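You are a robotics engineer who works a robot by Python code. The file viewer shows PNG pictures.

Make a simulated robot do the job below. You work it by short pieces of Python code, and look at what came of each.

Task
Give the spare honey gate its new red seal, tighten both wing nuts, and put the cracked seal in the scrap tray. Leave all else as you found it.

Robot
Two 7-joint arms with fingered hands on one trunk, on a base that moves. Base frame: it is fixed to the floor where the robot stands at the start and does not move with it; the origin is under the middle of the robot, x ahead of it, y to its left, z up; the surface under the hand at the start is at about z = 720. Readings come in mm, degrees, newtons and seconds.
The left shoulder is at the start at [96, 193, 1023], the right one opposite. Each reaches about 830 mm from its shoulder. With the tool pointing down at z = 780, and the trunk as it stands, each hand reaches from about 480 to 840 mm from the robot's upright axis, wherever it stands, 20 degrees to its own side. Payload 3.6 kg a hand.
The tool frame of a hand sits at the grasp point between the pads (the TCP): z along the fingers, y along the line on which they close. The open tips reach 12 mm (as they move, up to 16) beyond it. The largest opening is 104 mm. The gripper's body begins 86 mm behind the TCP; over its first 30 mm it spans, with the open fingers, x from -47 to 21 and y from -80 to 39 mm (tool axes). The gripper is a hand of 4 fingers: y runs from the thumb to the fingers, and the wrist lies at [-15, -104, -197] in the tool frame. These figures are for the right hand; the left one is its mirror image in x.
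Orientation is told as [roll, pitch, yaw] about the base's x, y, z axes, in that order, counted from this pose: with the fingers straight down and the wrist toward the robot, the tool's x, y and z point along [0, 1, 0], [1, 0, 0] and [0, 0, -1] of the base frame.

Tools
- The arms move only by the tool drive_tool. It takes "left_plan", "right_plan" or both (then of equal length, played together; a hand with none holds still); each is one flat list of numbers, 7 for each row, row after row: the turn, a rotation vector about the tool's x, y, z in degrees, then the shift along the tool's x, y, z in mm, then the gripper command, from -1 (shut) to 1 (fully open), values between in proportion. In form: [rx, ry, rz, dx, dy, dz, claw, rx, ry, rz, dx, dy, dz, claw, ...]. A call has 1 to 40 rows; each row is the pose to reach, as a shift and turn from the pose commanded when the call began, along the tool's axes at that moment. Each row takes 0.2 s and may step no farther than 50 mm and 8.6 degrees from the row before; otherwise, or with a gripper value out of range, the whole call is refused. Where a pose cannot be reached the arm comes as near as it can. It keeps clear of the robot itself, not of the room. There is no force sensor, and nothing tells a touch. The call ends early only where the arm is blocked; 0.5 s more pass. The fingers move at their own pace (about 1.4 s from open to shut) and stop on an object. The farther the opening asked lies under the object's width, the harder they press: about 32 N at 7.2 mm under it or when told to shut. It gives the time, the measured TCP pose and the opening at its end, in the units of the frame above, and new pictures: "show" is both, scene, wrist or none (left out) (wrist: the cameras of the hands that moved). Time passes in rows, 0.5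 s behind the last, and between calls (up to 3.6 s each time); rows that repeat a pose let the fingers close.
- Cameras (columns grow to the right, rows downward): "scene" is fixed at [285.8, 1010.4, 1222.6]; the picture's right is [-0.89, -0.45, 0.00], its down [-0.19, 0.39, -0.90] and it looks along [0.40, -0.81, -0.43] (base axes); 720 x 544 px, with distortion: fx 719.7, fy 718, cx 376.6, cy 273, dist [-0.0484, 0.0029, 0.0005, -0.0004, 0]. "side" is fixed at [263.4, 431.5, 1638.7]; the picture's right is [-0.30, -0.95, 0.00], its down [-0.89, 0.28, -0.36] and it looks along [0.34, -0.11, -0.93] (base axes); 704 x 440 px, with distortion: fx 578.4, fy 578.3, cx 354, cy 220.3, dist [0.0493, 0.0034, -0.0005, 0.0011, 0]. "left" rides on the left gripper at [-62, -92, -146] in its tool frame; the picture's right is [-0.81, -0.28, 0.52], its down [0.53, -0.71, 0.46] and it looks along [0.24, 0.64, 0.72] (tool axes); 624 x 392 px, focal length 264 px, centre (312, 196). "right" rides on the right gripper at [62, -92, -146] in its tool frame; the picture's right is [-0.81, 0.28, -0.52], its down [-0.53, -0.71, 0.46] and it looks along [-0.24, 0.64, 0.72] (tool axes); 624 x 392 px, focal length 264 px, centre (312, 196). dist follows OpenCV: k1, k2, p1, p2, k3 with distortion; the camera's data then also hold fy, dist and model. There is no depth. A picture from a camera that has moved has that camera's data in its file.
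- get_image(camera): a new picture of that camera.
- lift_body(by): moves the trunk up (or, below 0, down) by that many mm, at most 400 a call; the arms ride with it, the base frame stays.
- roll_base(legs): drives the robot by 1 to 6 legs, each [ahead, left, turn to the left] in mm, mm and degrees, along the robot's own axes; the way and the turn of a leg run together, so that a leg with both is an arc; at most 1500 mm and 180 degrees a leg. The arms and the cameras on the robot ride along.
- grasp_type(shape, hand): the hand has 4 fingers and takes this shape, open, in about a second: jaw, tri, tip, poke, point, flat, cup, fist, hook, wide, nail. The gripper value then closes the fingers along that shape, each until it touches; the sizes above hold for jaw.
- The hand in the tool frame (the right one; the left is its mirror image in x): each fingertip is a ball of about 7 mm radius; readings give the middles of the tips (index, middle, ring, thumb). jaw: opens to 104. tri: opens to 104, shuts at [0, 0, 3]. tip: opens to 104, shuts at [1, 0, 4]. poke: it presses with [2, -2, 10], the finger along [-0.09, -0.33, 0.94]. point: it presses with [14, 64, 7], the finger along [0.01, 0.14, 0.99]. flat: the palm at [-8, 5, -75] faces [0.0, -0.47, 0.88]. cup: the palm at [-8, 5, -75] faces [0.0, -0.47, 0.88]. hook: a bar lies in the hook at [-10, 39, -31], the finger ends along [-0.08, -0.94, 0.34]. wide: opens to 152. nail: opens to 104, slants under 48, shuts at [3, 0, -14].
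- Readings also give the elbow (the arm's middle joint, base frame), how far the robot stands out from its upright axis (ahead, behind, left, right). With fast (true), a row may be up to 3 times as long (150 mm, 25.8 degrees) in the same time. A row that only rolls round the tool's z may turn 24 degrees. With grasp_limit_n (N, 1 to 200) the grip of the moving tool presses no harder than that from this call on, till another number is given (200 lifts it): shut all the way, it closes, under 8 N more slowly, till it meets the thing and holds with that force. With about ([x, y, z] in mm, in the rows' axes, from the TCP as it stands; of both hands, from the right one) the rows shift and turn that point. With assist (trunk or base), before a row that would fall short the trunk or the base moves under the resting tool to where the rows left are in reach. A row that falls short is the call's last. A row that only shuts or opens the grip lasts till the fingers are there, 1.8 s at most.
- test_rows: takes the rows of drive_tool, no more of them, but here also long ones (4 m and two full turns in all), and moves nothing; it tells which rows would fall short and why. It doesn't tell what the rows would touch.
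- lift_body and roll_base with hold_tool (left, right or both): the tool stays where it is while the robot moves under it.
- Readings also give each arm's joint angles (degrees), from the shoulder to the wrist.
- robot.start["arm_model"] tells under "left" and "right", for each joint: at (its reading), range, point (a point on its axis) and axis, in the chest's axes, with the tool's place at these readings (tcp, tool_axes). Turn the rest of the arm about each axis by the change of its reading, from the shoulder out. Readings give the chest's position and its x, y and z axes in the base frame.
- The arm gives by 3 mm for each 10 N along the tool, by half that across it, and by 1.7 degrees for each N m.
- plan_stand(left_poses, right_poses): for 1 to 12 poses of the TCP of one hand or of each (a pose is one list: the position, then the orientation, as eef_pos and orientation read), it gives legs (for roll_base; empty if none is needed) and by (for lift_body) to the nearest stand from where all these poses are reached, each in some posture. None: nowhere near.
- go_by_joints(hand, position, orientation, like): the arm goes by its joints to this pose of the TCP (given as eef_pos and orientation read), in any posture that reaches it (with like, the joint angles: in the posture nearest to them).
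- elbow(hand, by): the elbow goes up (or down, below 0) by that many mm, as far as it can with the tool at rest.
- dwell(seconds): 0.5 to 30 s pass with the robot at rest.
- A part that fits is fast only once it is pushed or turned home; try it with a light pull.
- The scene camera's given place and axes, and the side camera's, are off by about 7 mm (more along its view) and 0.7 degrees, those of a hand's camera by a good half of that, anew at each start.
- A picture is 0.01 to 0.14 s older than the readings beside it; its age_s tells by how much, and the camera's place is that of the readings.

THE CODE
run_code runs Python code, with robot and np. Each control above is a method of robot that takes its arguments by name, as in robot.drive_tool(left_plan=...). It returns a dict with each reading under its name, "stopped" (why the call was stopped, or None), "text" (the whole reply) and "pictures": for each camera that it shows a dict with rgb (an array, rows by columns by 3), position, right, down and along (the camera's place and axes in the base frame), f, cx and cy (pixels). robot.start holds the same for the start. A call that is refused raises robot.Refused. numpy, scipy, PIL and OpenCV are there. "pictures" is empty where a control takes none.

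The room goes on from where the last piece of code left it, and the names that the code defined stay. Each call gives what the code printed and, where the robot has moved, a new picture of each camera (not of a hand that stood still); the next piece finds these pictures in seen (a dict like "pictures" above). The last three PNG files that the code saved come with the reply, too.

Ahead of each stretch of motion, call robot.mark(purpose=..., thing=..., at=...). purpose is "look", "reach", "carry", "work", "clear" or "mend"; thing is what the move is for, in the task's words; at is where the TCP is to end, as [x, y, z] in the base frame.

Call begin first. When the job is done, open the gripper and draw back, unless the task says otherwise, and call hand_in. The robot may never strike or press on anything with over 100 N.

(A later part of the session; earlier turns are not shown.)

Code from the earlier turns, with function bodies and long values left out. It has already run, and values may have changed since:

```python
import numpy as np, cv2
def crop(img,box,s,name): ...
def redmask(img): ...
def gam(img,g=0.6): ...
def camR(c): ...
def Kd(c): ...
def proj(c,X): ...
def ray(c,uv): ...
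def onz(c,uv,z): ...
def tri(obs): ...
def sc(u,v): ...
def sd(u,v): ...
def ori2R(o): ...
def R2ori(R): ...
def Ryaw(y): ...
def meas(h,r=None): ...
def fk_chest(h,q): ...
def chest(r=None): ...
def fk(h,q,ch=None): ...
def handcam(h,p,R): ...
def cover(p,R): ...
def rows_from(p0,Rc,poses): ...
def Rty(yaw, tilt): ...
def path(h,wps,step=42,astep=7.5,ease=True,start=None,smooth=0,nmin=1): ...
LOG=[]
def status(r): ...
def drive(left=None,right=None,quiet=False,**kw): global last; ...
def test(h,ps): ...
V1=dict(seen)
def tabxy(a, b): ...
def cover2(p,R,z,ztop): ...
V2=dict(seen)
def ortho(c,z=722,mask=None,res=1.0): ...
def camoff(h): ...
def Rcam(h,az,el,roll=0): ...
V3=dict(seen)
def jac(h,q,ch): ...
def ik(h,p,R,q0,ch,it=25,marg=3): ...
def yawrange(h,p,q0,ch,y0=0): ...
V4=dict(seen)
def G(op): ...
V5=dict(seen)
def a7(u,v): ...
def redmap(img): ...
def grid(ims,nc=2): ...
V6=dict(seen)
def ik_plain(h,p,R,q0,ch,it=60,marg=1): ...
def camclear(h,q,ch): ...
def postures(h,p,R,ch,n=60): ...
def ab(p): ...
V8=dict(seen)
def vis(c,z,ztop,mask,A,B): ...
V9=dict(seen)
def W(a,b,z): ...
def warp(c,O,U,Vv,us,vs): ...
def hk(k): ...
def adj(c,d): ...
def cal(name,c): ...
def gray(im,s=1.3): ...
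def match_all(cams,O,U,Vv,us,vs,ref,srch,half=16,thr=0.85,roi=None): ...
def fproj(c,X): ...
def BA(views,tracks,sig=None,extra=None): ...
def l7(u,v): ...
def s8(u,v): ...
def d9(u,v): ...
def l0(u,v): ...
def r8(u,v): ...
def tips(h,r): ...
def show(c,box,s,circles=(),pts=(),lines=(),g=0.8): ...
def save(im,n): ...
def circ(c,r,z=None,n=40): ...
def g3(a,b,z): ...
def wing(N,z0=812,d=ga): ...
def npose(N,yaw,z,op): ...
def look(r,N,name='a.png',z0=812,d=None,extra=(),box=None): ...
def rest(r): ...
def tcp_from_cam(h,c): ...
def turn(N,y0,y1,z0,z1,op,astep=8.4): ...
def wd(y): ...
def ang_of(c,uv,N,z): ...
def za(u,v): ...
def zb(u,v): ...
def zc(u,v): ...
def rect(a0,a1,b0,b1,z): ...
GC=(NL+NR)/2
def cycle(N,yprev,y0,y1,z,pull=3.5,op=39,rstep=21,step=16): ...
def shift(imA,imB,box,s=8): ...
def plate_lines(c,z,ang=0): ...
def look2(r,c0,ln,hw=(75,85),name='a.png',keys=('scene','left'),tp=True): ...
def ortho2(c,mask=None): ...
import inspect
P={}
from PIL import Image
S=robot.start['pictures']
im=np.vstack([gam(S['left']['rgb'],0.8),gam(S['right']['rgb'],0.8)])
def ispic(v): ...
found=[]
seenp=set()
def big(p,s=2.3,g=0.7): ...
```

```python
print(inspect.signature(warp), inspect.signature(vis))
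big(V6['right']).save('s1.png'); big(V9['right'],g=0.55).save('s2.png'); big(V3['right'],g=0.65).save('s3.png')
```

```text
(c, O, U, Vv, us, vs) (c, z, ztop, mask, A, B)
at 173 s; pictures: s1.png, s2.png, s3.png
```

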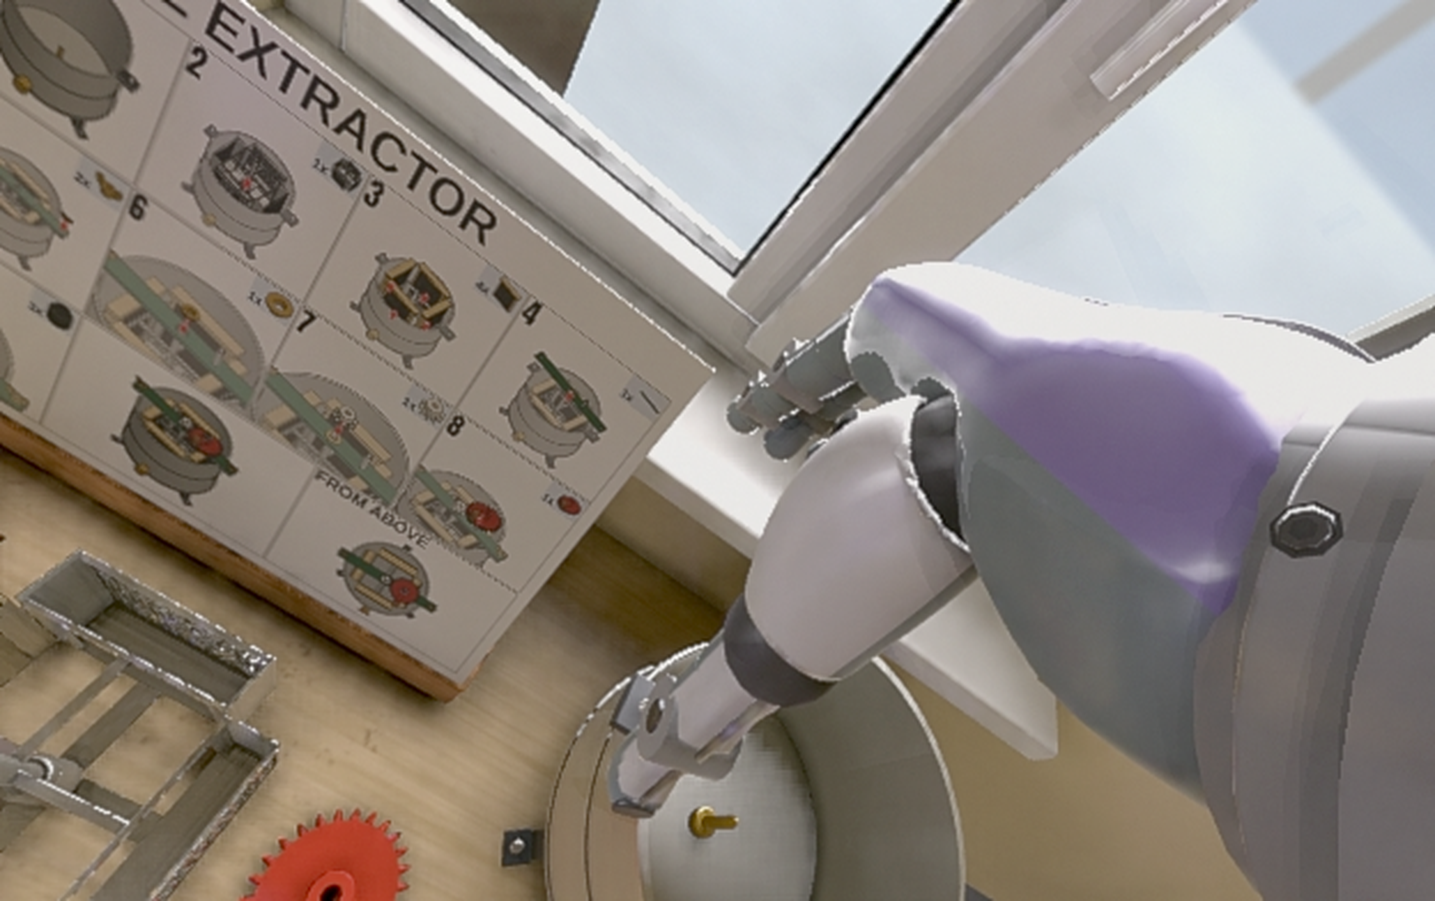

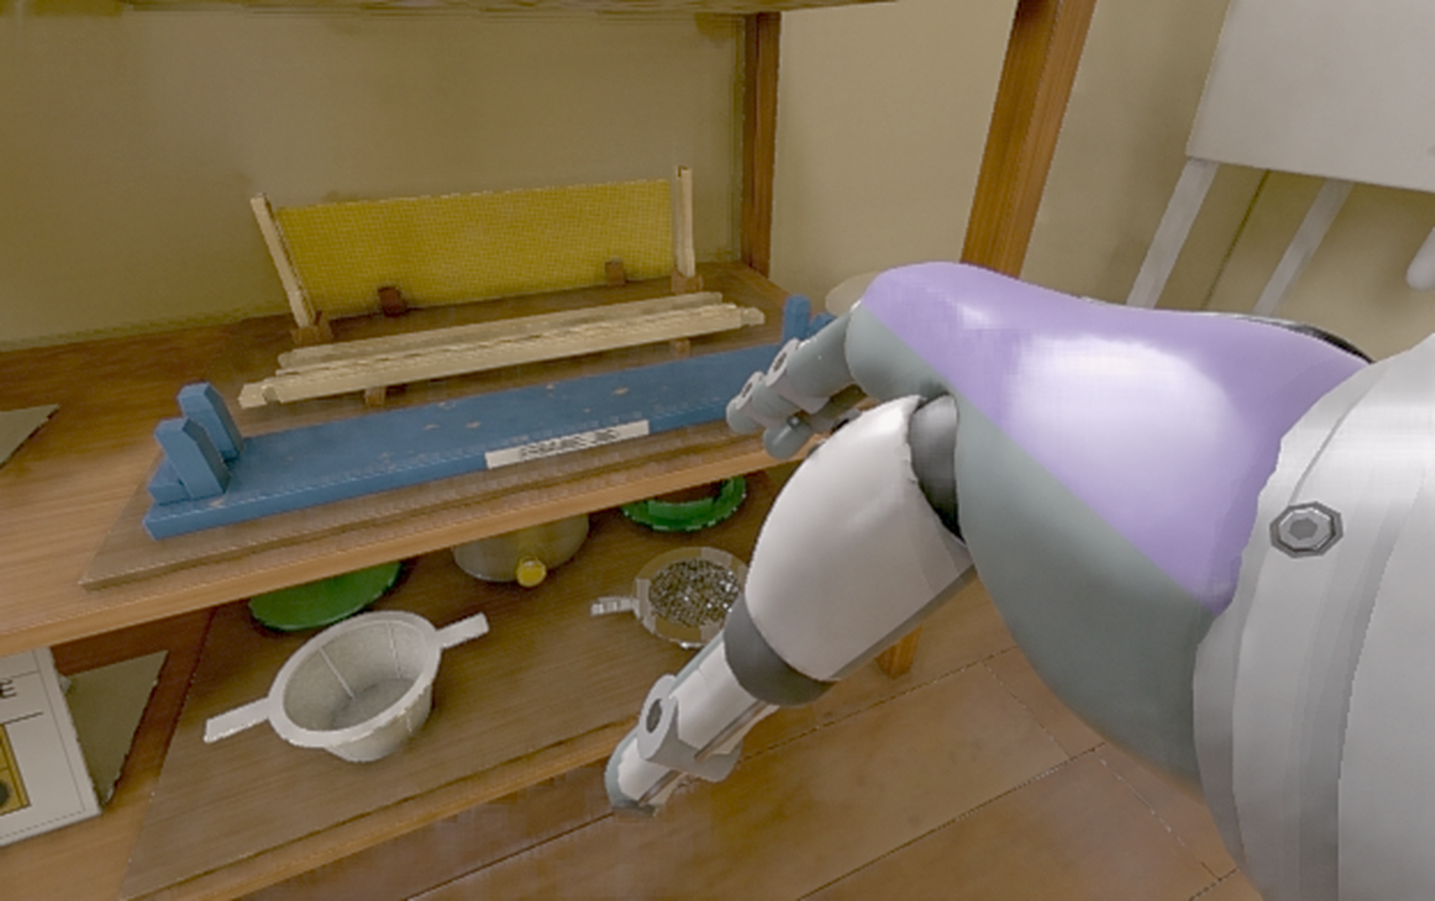

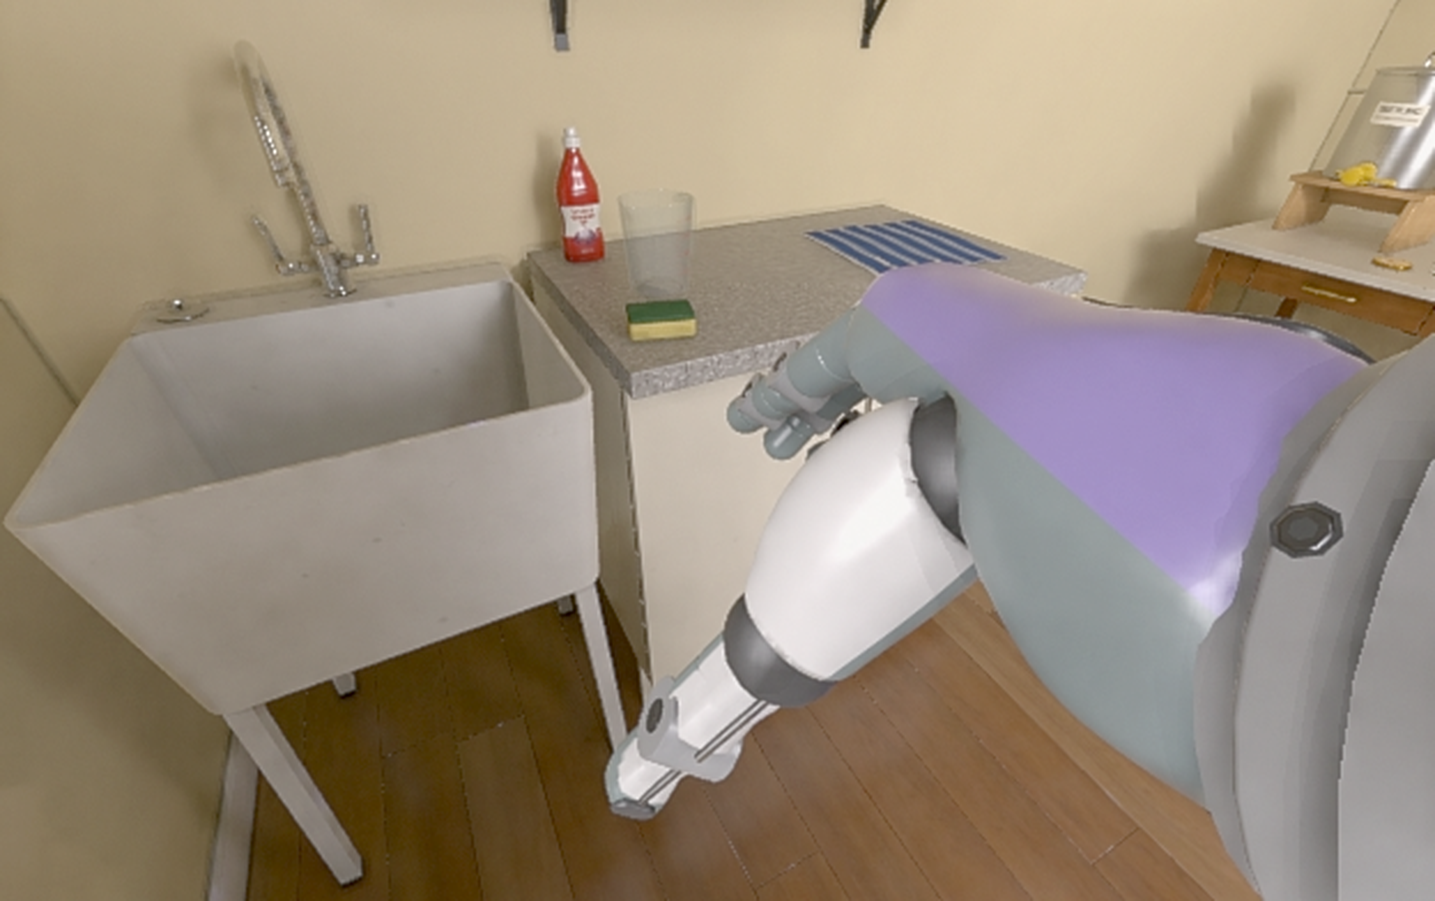

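```python
def ortho(c,z,a0,a1,b0,b1,s=1.0):
    import cv2
    A,B=np.meshgrid(np.arange(a0,a1,s),np.arange(b1,b0,-s))
    X=np.array([479,679,0.])+A[...,None]*np.array([-0.216,-0.976,0])+B[...,None]*np.array([0.976,-0.216,0]); X[...,2]=z
    d=X.reshape(-1,3)-np.array(c['position'])
    dz=d@np.array(c['along'])
    uv=np.array(proj(c,X.reshape(-1,3))).reshape(-1,2)
    uv[dz<10]=-10
    m=uv.reshape(A.shape+(2,)).astype(np.float32)
    return cv2.remap(gam(c['rgb'],0.75),m[...,0],m[...,1],cv2.INTER_CUBIC)
ims=[]
for c in [cal('scene',S['scene']),cal('right',V1['right']),cal('scene',P['scene']),cal('left',LOG[33]['pictures']['left'])]:
    ims.append(ortho(c,730,700,1350,-30,520))
save(np.vstack([np.hstack(ims[:2]),np.hstack(ims[2:])]),'s1.png') if False else Image.fromarray(np.vstack([np.hstack(ims[:2]),np.hstack(ims[2:])])).save('s1.png')
for i,r_ in enumerate(LOG[:13]):
    ps=r_.get('pictures',{})
    print(i, r_.get('time_s'), {k:(np.round(v['position']).tolist(),np.round(v['along'],2).tolist()) for k,v in ps.items() if k in('left','right')})
Image.fromarray(gam(S['scene']['rgb'][130:290,600:720],0.8)).resize((960,1280),Image.BICUBIC).save('s2.png')
```

```text
0 3.2 {}
1 5.3 {}
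2 10.4 {}
3 19.7 {}
4 28.1 {}
5 33.9 {}
6 35.7 {'left': ([524.0, 480.0, 970.0], [0.68, 0.1, -0.73])}
7 38.5 {'left': ([525.0, 480.0, 969.0], [0.68, 0.1, -0.73])}
8 41.4 {'left': ([693.0, 425.0, 971.0], [-0.22, 0.66, -0.72])}
9 42.3 {}
10 45.8 {'left': ([663.0, 627.0, 970.0], [-0.36, -0.59, -0.72])}
11 47.5 {}
12 51.2 {'left': ([640.0, 410.0, 971.0], [0.08, 0.68, -0.72])}
at 173 s; pictures: s1.png, s2.png
```

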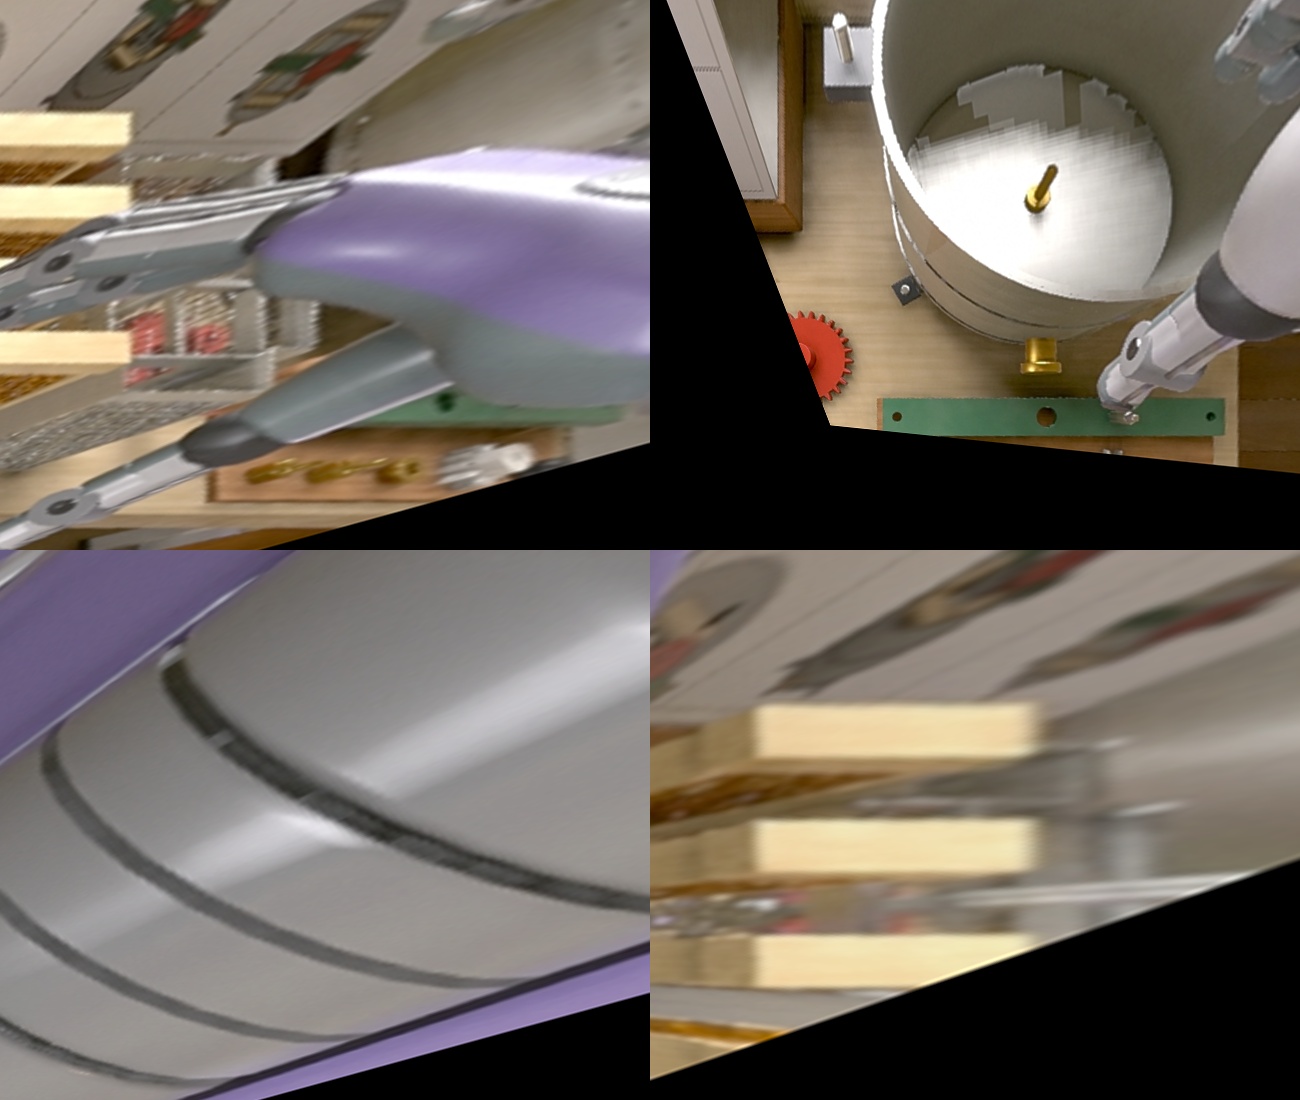

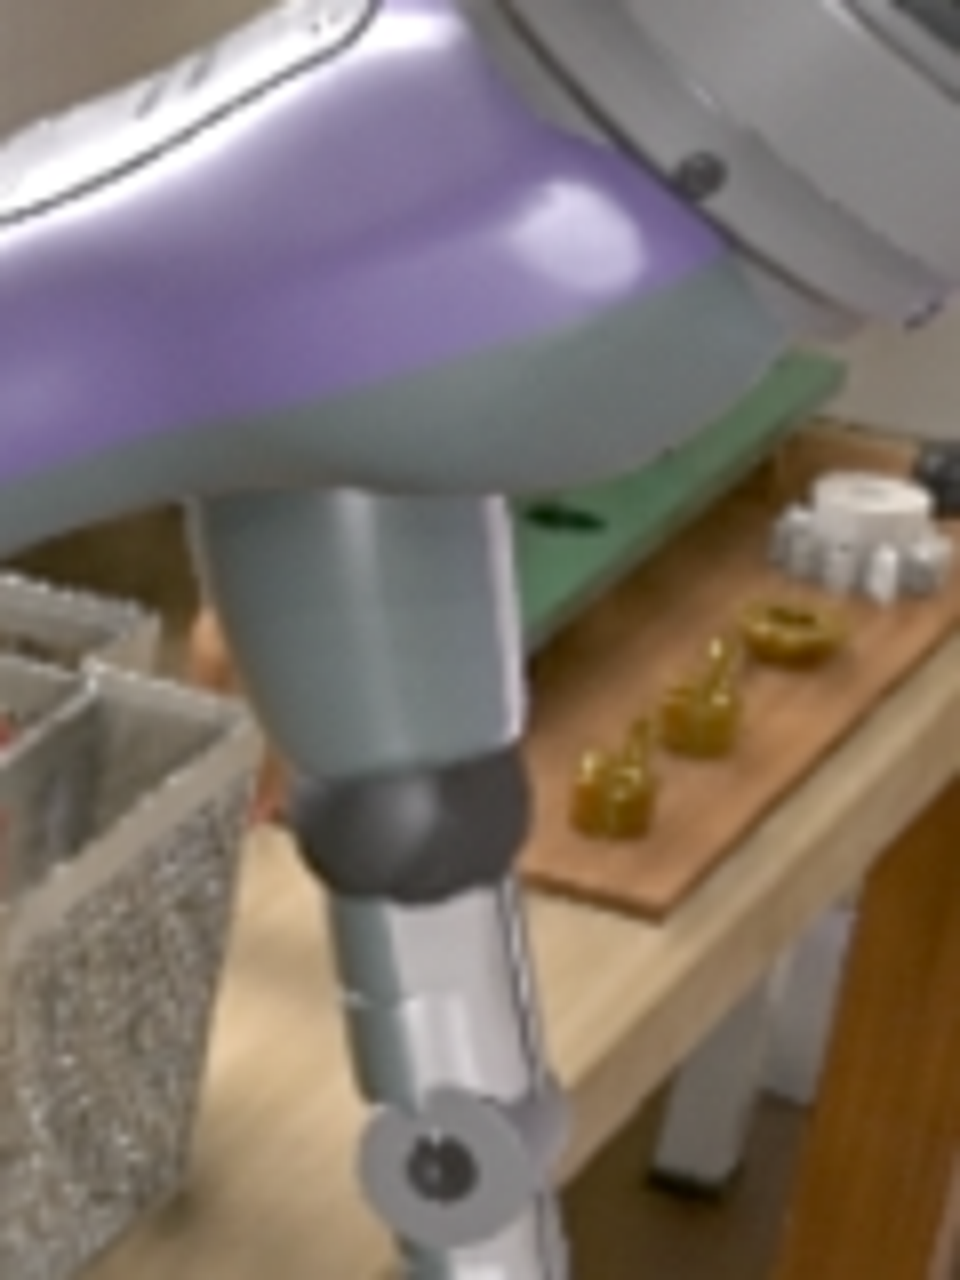

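```python
big(V4['right'],g=0.75).save('s1.png'); big(V3['left'],g=0.6).save('s2.png'); big(V4['left'],g=0.6).save('s3.png')
```

```text
at 173 s; pictures: s1.png, s2.png, s3.png
```

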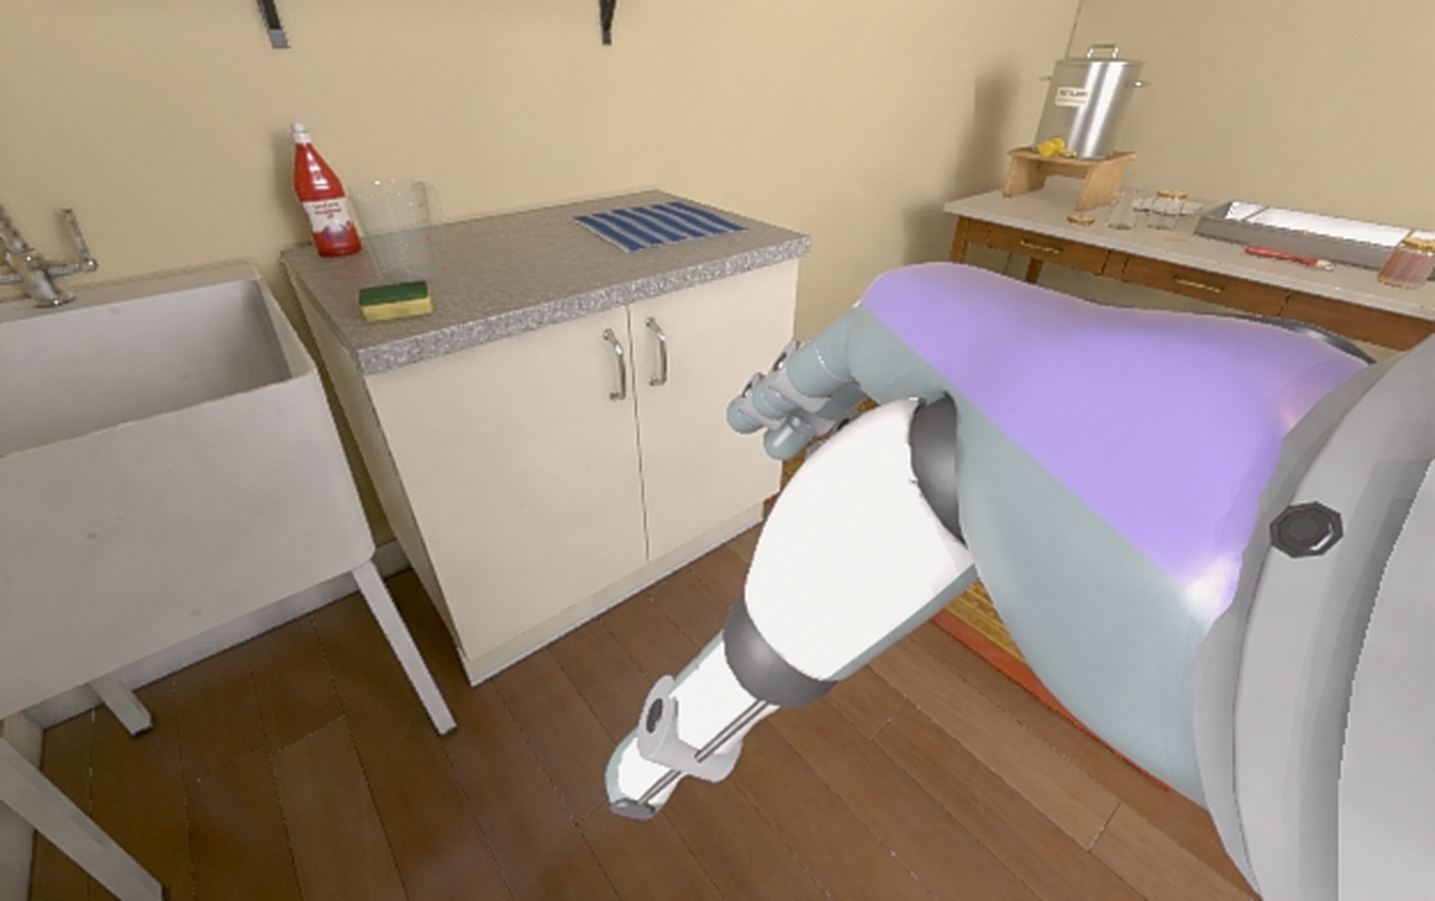

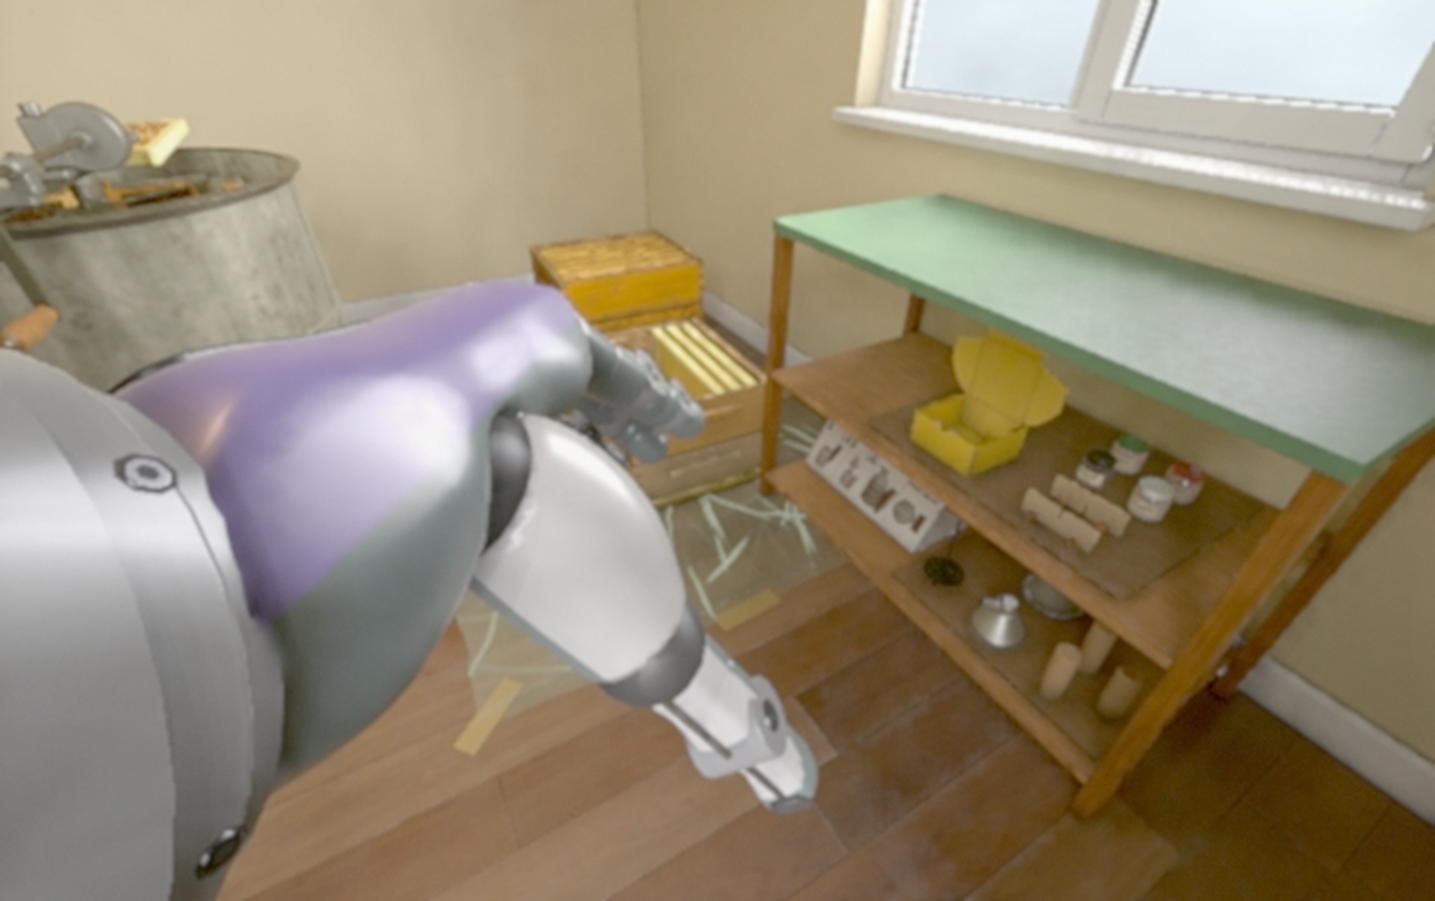

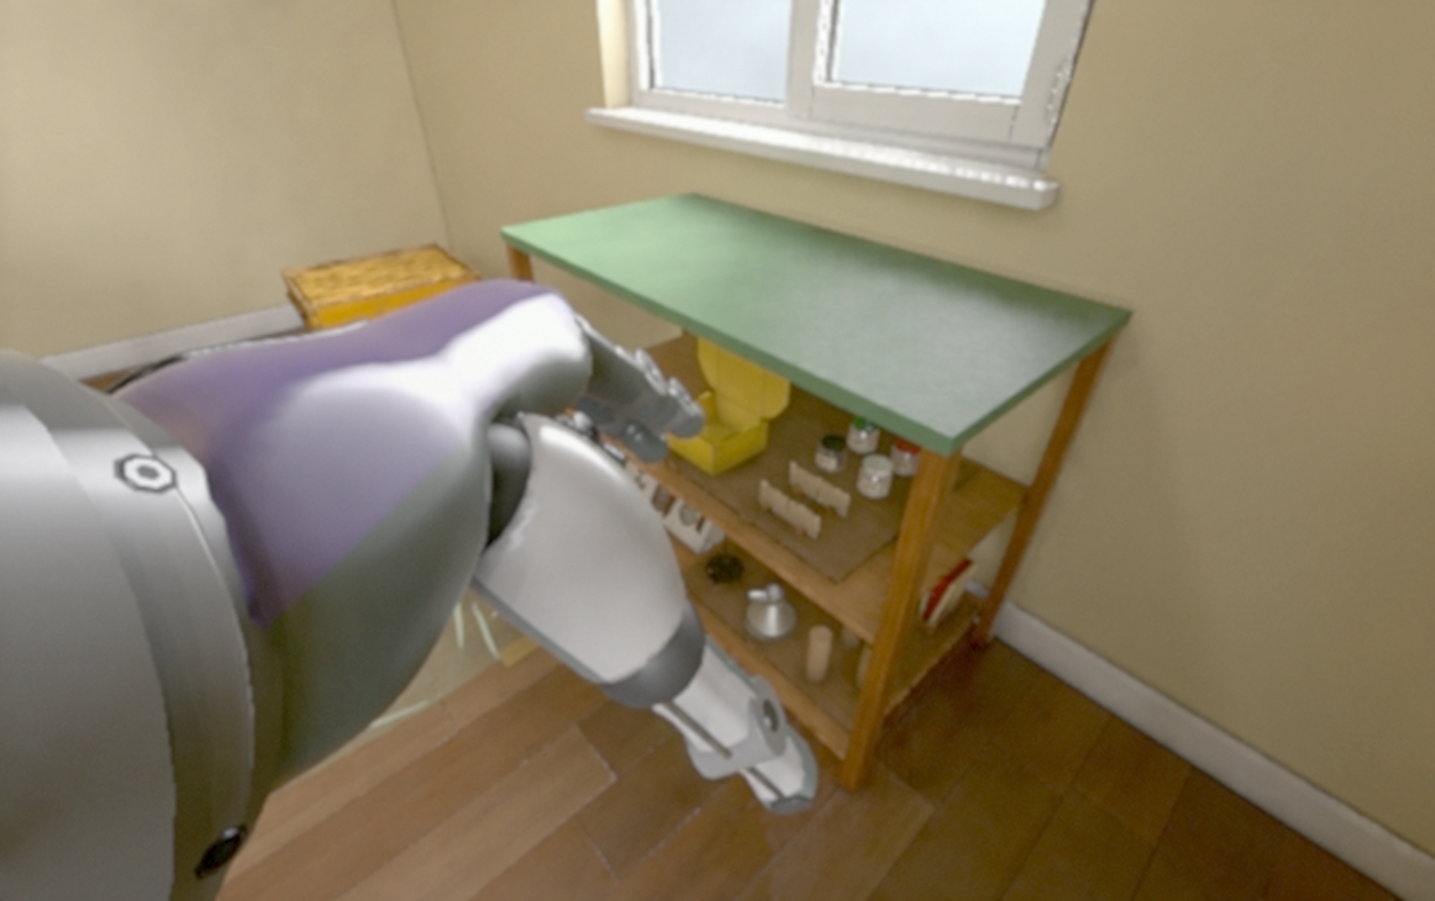

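```python
big(LOG[10]['pictures']['left'],g=0.6).save('s1.png'); big(LOG[8]['pictures']['left'],g=0.6).save('s2.png'); big(V8['right'],g=0.6).save('s3.png')
```

```text
at 173 s; pictures: s1.png, s2.png, s3.png
```

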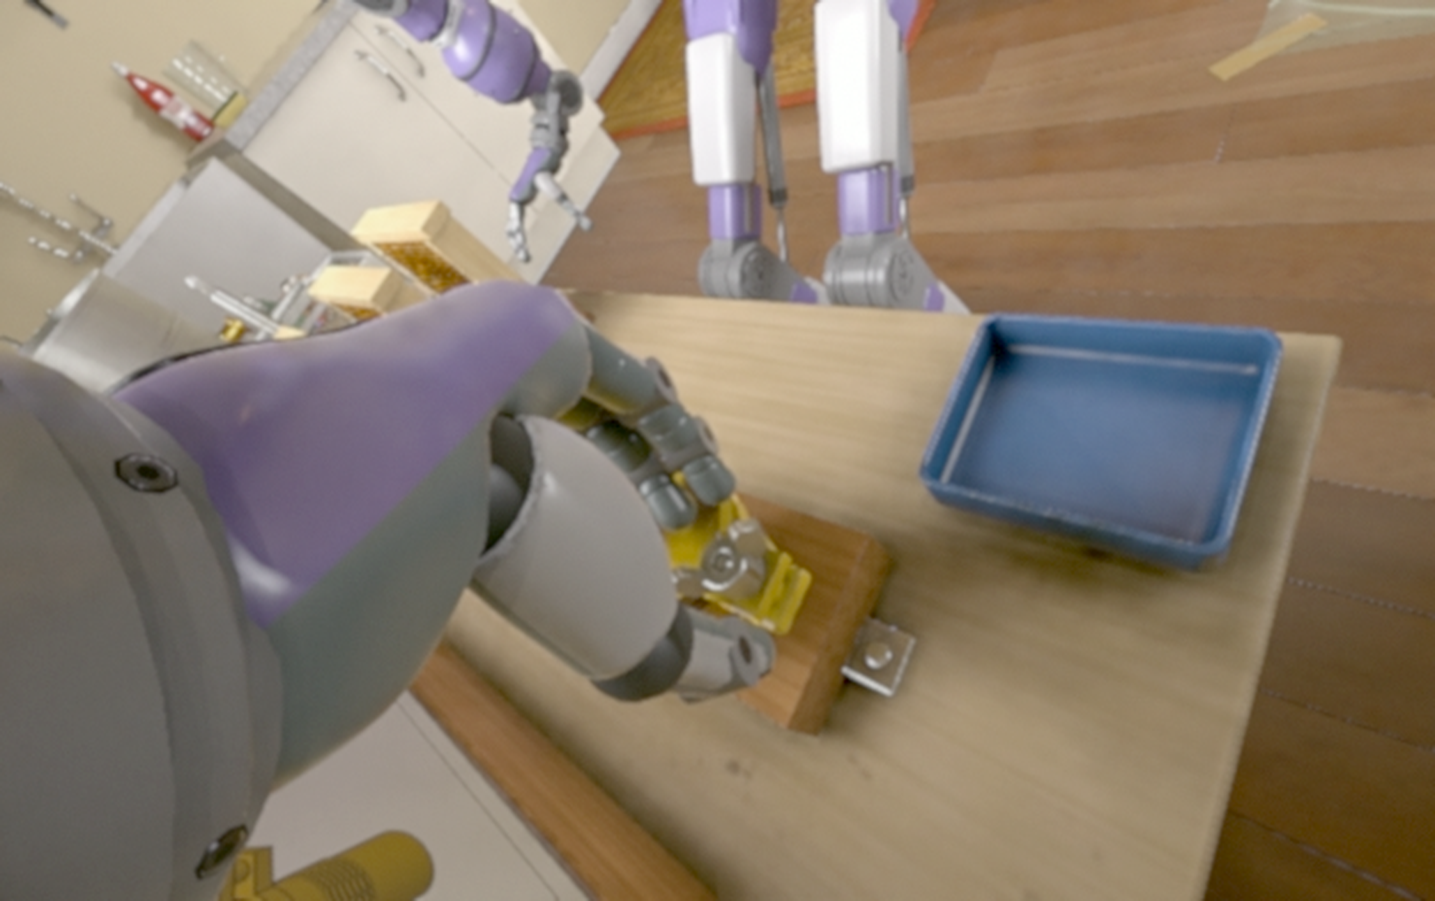

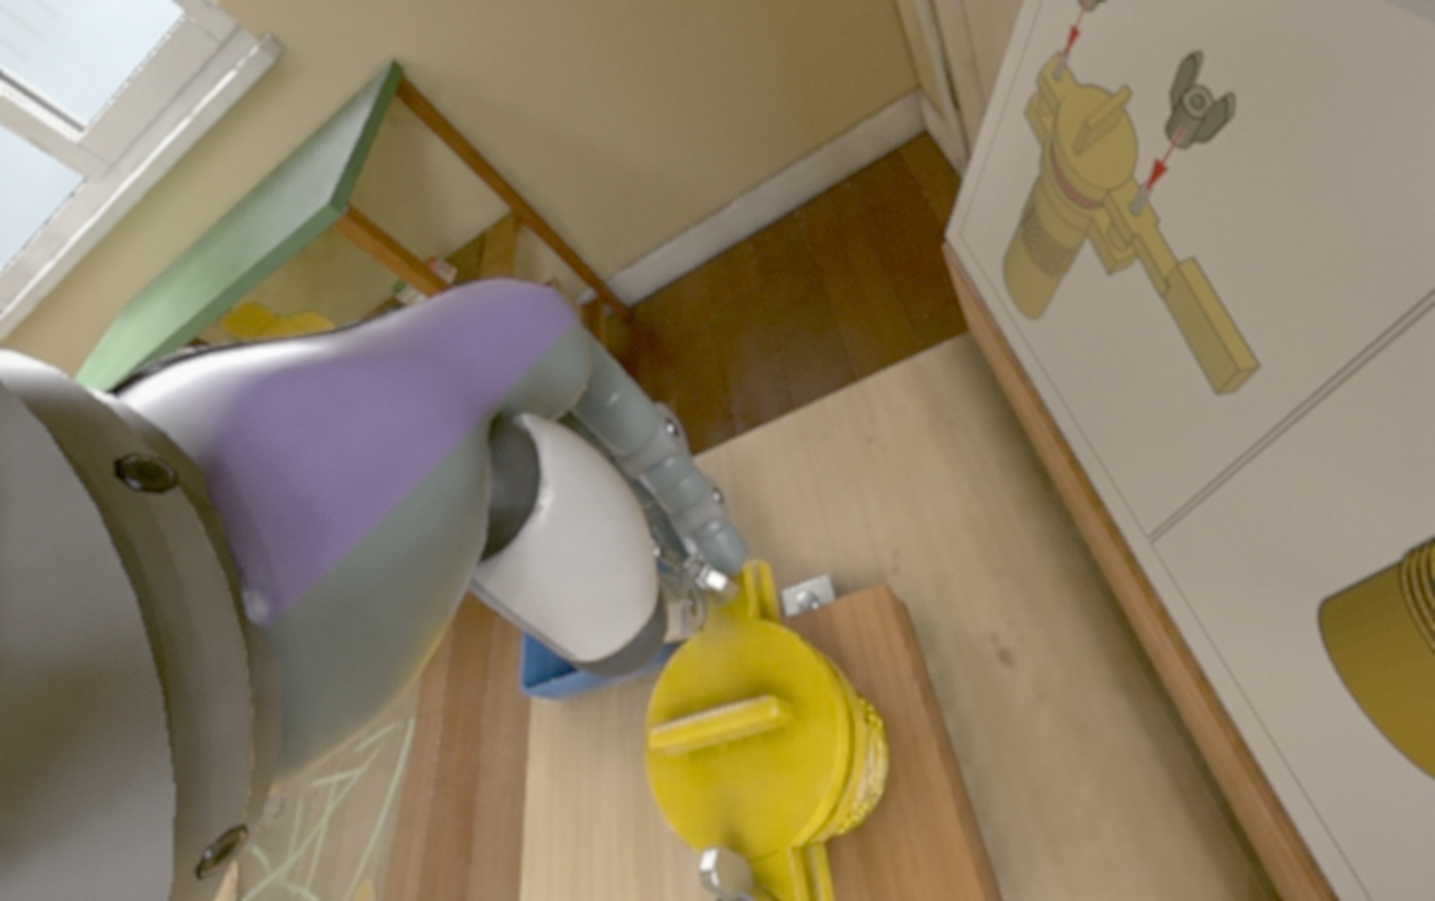

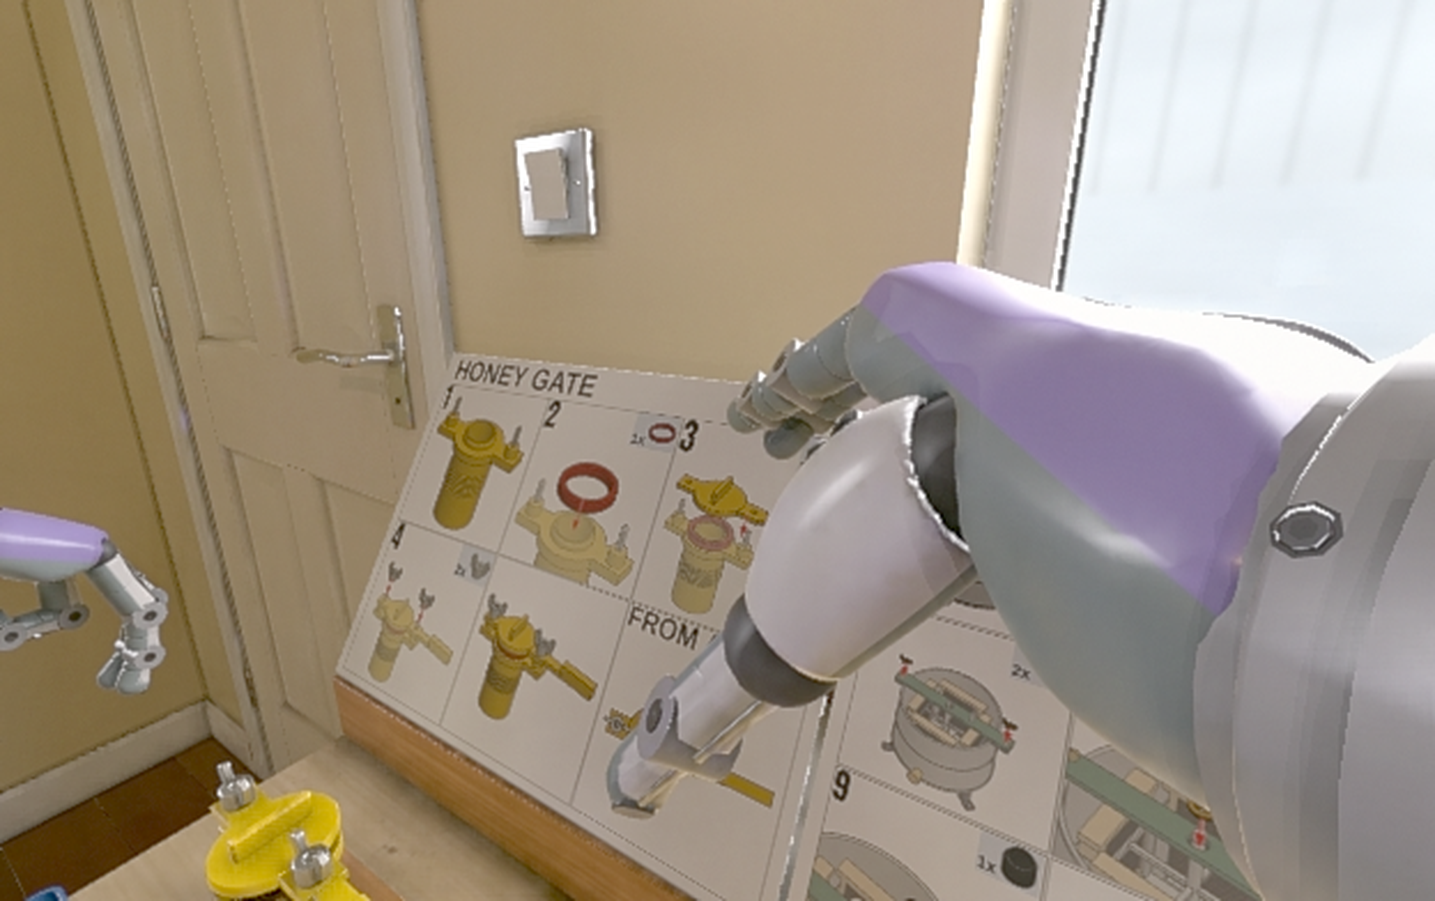

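```python
for i in range(36,42):
    r_=LOG[i]
    print(i, r_['time_s'], r_['left_eef_pos'], r_['left_orientation'], r_['left_opening'], r_['left_fingertips'])
    T=np.array(tips('left',r_))
    print('    r,z:',[(round(float(np.hypot(*(t[:2]-np.array(GC[:2])))),1),round(float(t[2]),1)) for t in T])
print(GC)
sc=cal('scene',P['scene']); lf=cal('left',P['left'])
u=proj(sc,np.array([GC[0],GC[1],800.])); print(u)
u=np.array(u).ravel()
x0,y0=int(u[0])-50,int(u[1])-45
Image.fromarray(gam(P['scene']['rgb'][y0:y0+90,x0:x0+100],0.6)).resize((1200,1080),Image.BICUBIC).save('s1.png')
u=np.array(proj(lf,np.array([GC[0],GC[1],800.]))).ravel(); x0,y0=int(u[0])-70,int(u[1])-60
Image.fromarray(gam(P['left']['rgb'][y0:y0+120,x0:x0+140],0.6)).resize((1260,1080),Image.BICUBIC).save('s2.png')
u=np.array(proj(cal('left',LOG[40]['pictures']['left']),np.array([GC[0],GC[1],800.]))).ravel(); x0,y0=int(u[0])-70,int(u[1])-60
Image.fromarray(np.hstack([gam(LOG[k]['pictures']['left']['rgb'][y0:y0+120,x0:x0+140],0.6) for k in (37,40)])).resize((1680,720),Image.BICUBIC).save('s3.png')
```

```text
36 161.9 [498.0, 392.9, 743.2] [0.1, -0.2, -74.4] 24.4 [[-8.0, 19.6, 4.7], [9.8, 20.0, 3.6], [24.9, -7.6, -56.2], [0.5, -21.8, 2.9]]
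    r,z: [(162.7, 738.6), (147.0, 739.7), (121.7, 799.4), (141.3, 740.2)]
37 164.5 [619.3, 479.9, 807.8] [-0.2, 0.1, -12.3] 73.6 [[-9.6, 43.0, 4.8], [9.0, 41.7, 3.9], [25.1, -7.3, -54.4], [0.6, -44.8, 2.9]]
    r,z: [(44.6, 803.0), (43.8, 803.8), (27.4, 862.1), (44.0, 805.0)]
38 166.0 [619.0, 479.7, 808.0] [-0.1, 0.1, -12.3] 53.7 [[-9.5, 34.0, 4.3], [8.5, 29.7, 4.1], [25.1, -7.3, -54.4], [0.4, -35.6, 3.5]]
    r,z: [(35.6, 803.7), (31.8, 803.8), (27.1, 862.4), (35.0, 804.6)]
39 167.5 [616.6, 478.4, 836.9] [-0.1, 0.0, -12.4] 19.6 [[-9.1, 17.6, 4.1], [9.1, 16.3, 2.7], [25.1, -7.3, -54.4], [0.0, -17.2, 2.3]]
    r,z: [(18.9, 832.8), (17.0, 834.2), (26.0, 891.3), (18.7, 834.6)]
40 171.1 [618.9, 478.9, 808.1] [-0.1, 0.0, -12.3] 47.7 [[-8.9, 28.6, 3.8], [8.8, 28.5, 3.0], [25.2, -7.5, -55.7], [0.1, -33.8, 2.9]]
    r,z: [(30.5, 804.3), (30.5, 805.1), (26.5, 863.8), (33.1, 805.2)]
41 173.0 [617.7, 479.0, 837.5] [-0.1, 0.1, -12.3] 13.7 [[-8.5, 12.5, 3.6], [9.0, 12.8, 4.0], [25.2, -7.5, -55.7], [-0.5, -15.9, 2.8]]
    r,z: [(14.6, 833.9), (15.3, 833.5), (26.6, 893.2), (16.4, 834.7)]
[618.2 478.8 824. ]
[[306.3 368.7]]
at 173 s; pictures: s1.png, s2.png, s3.png
```

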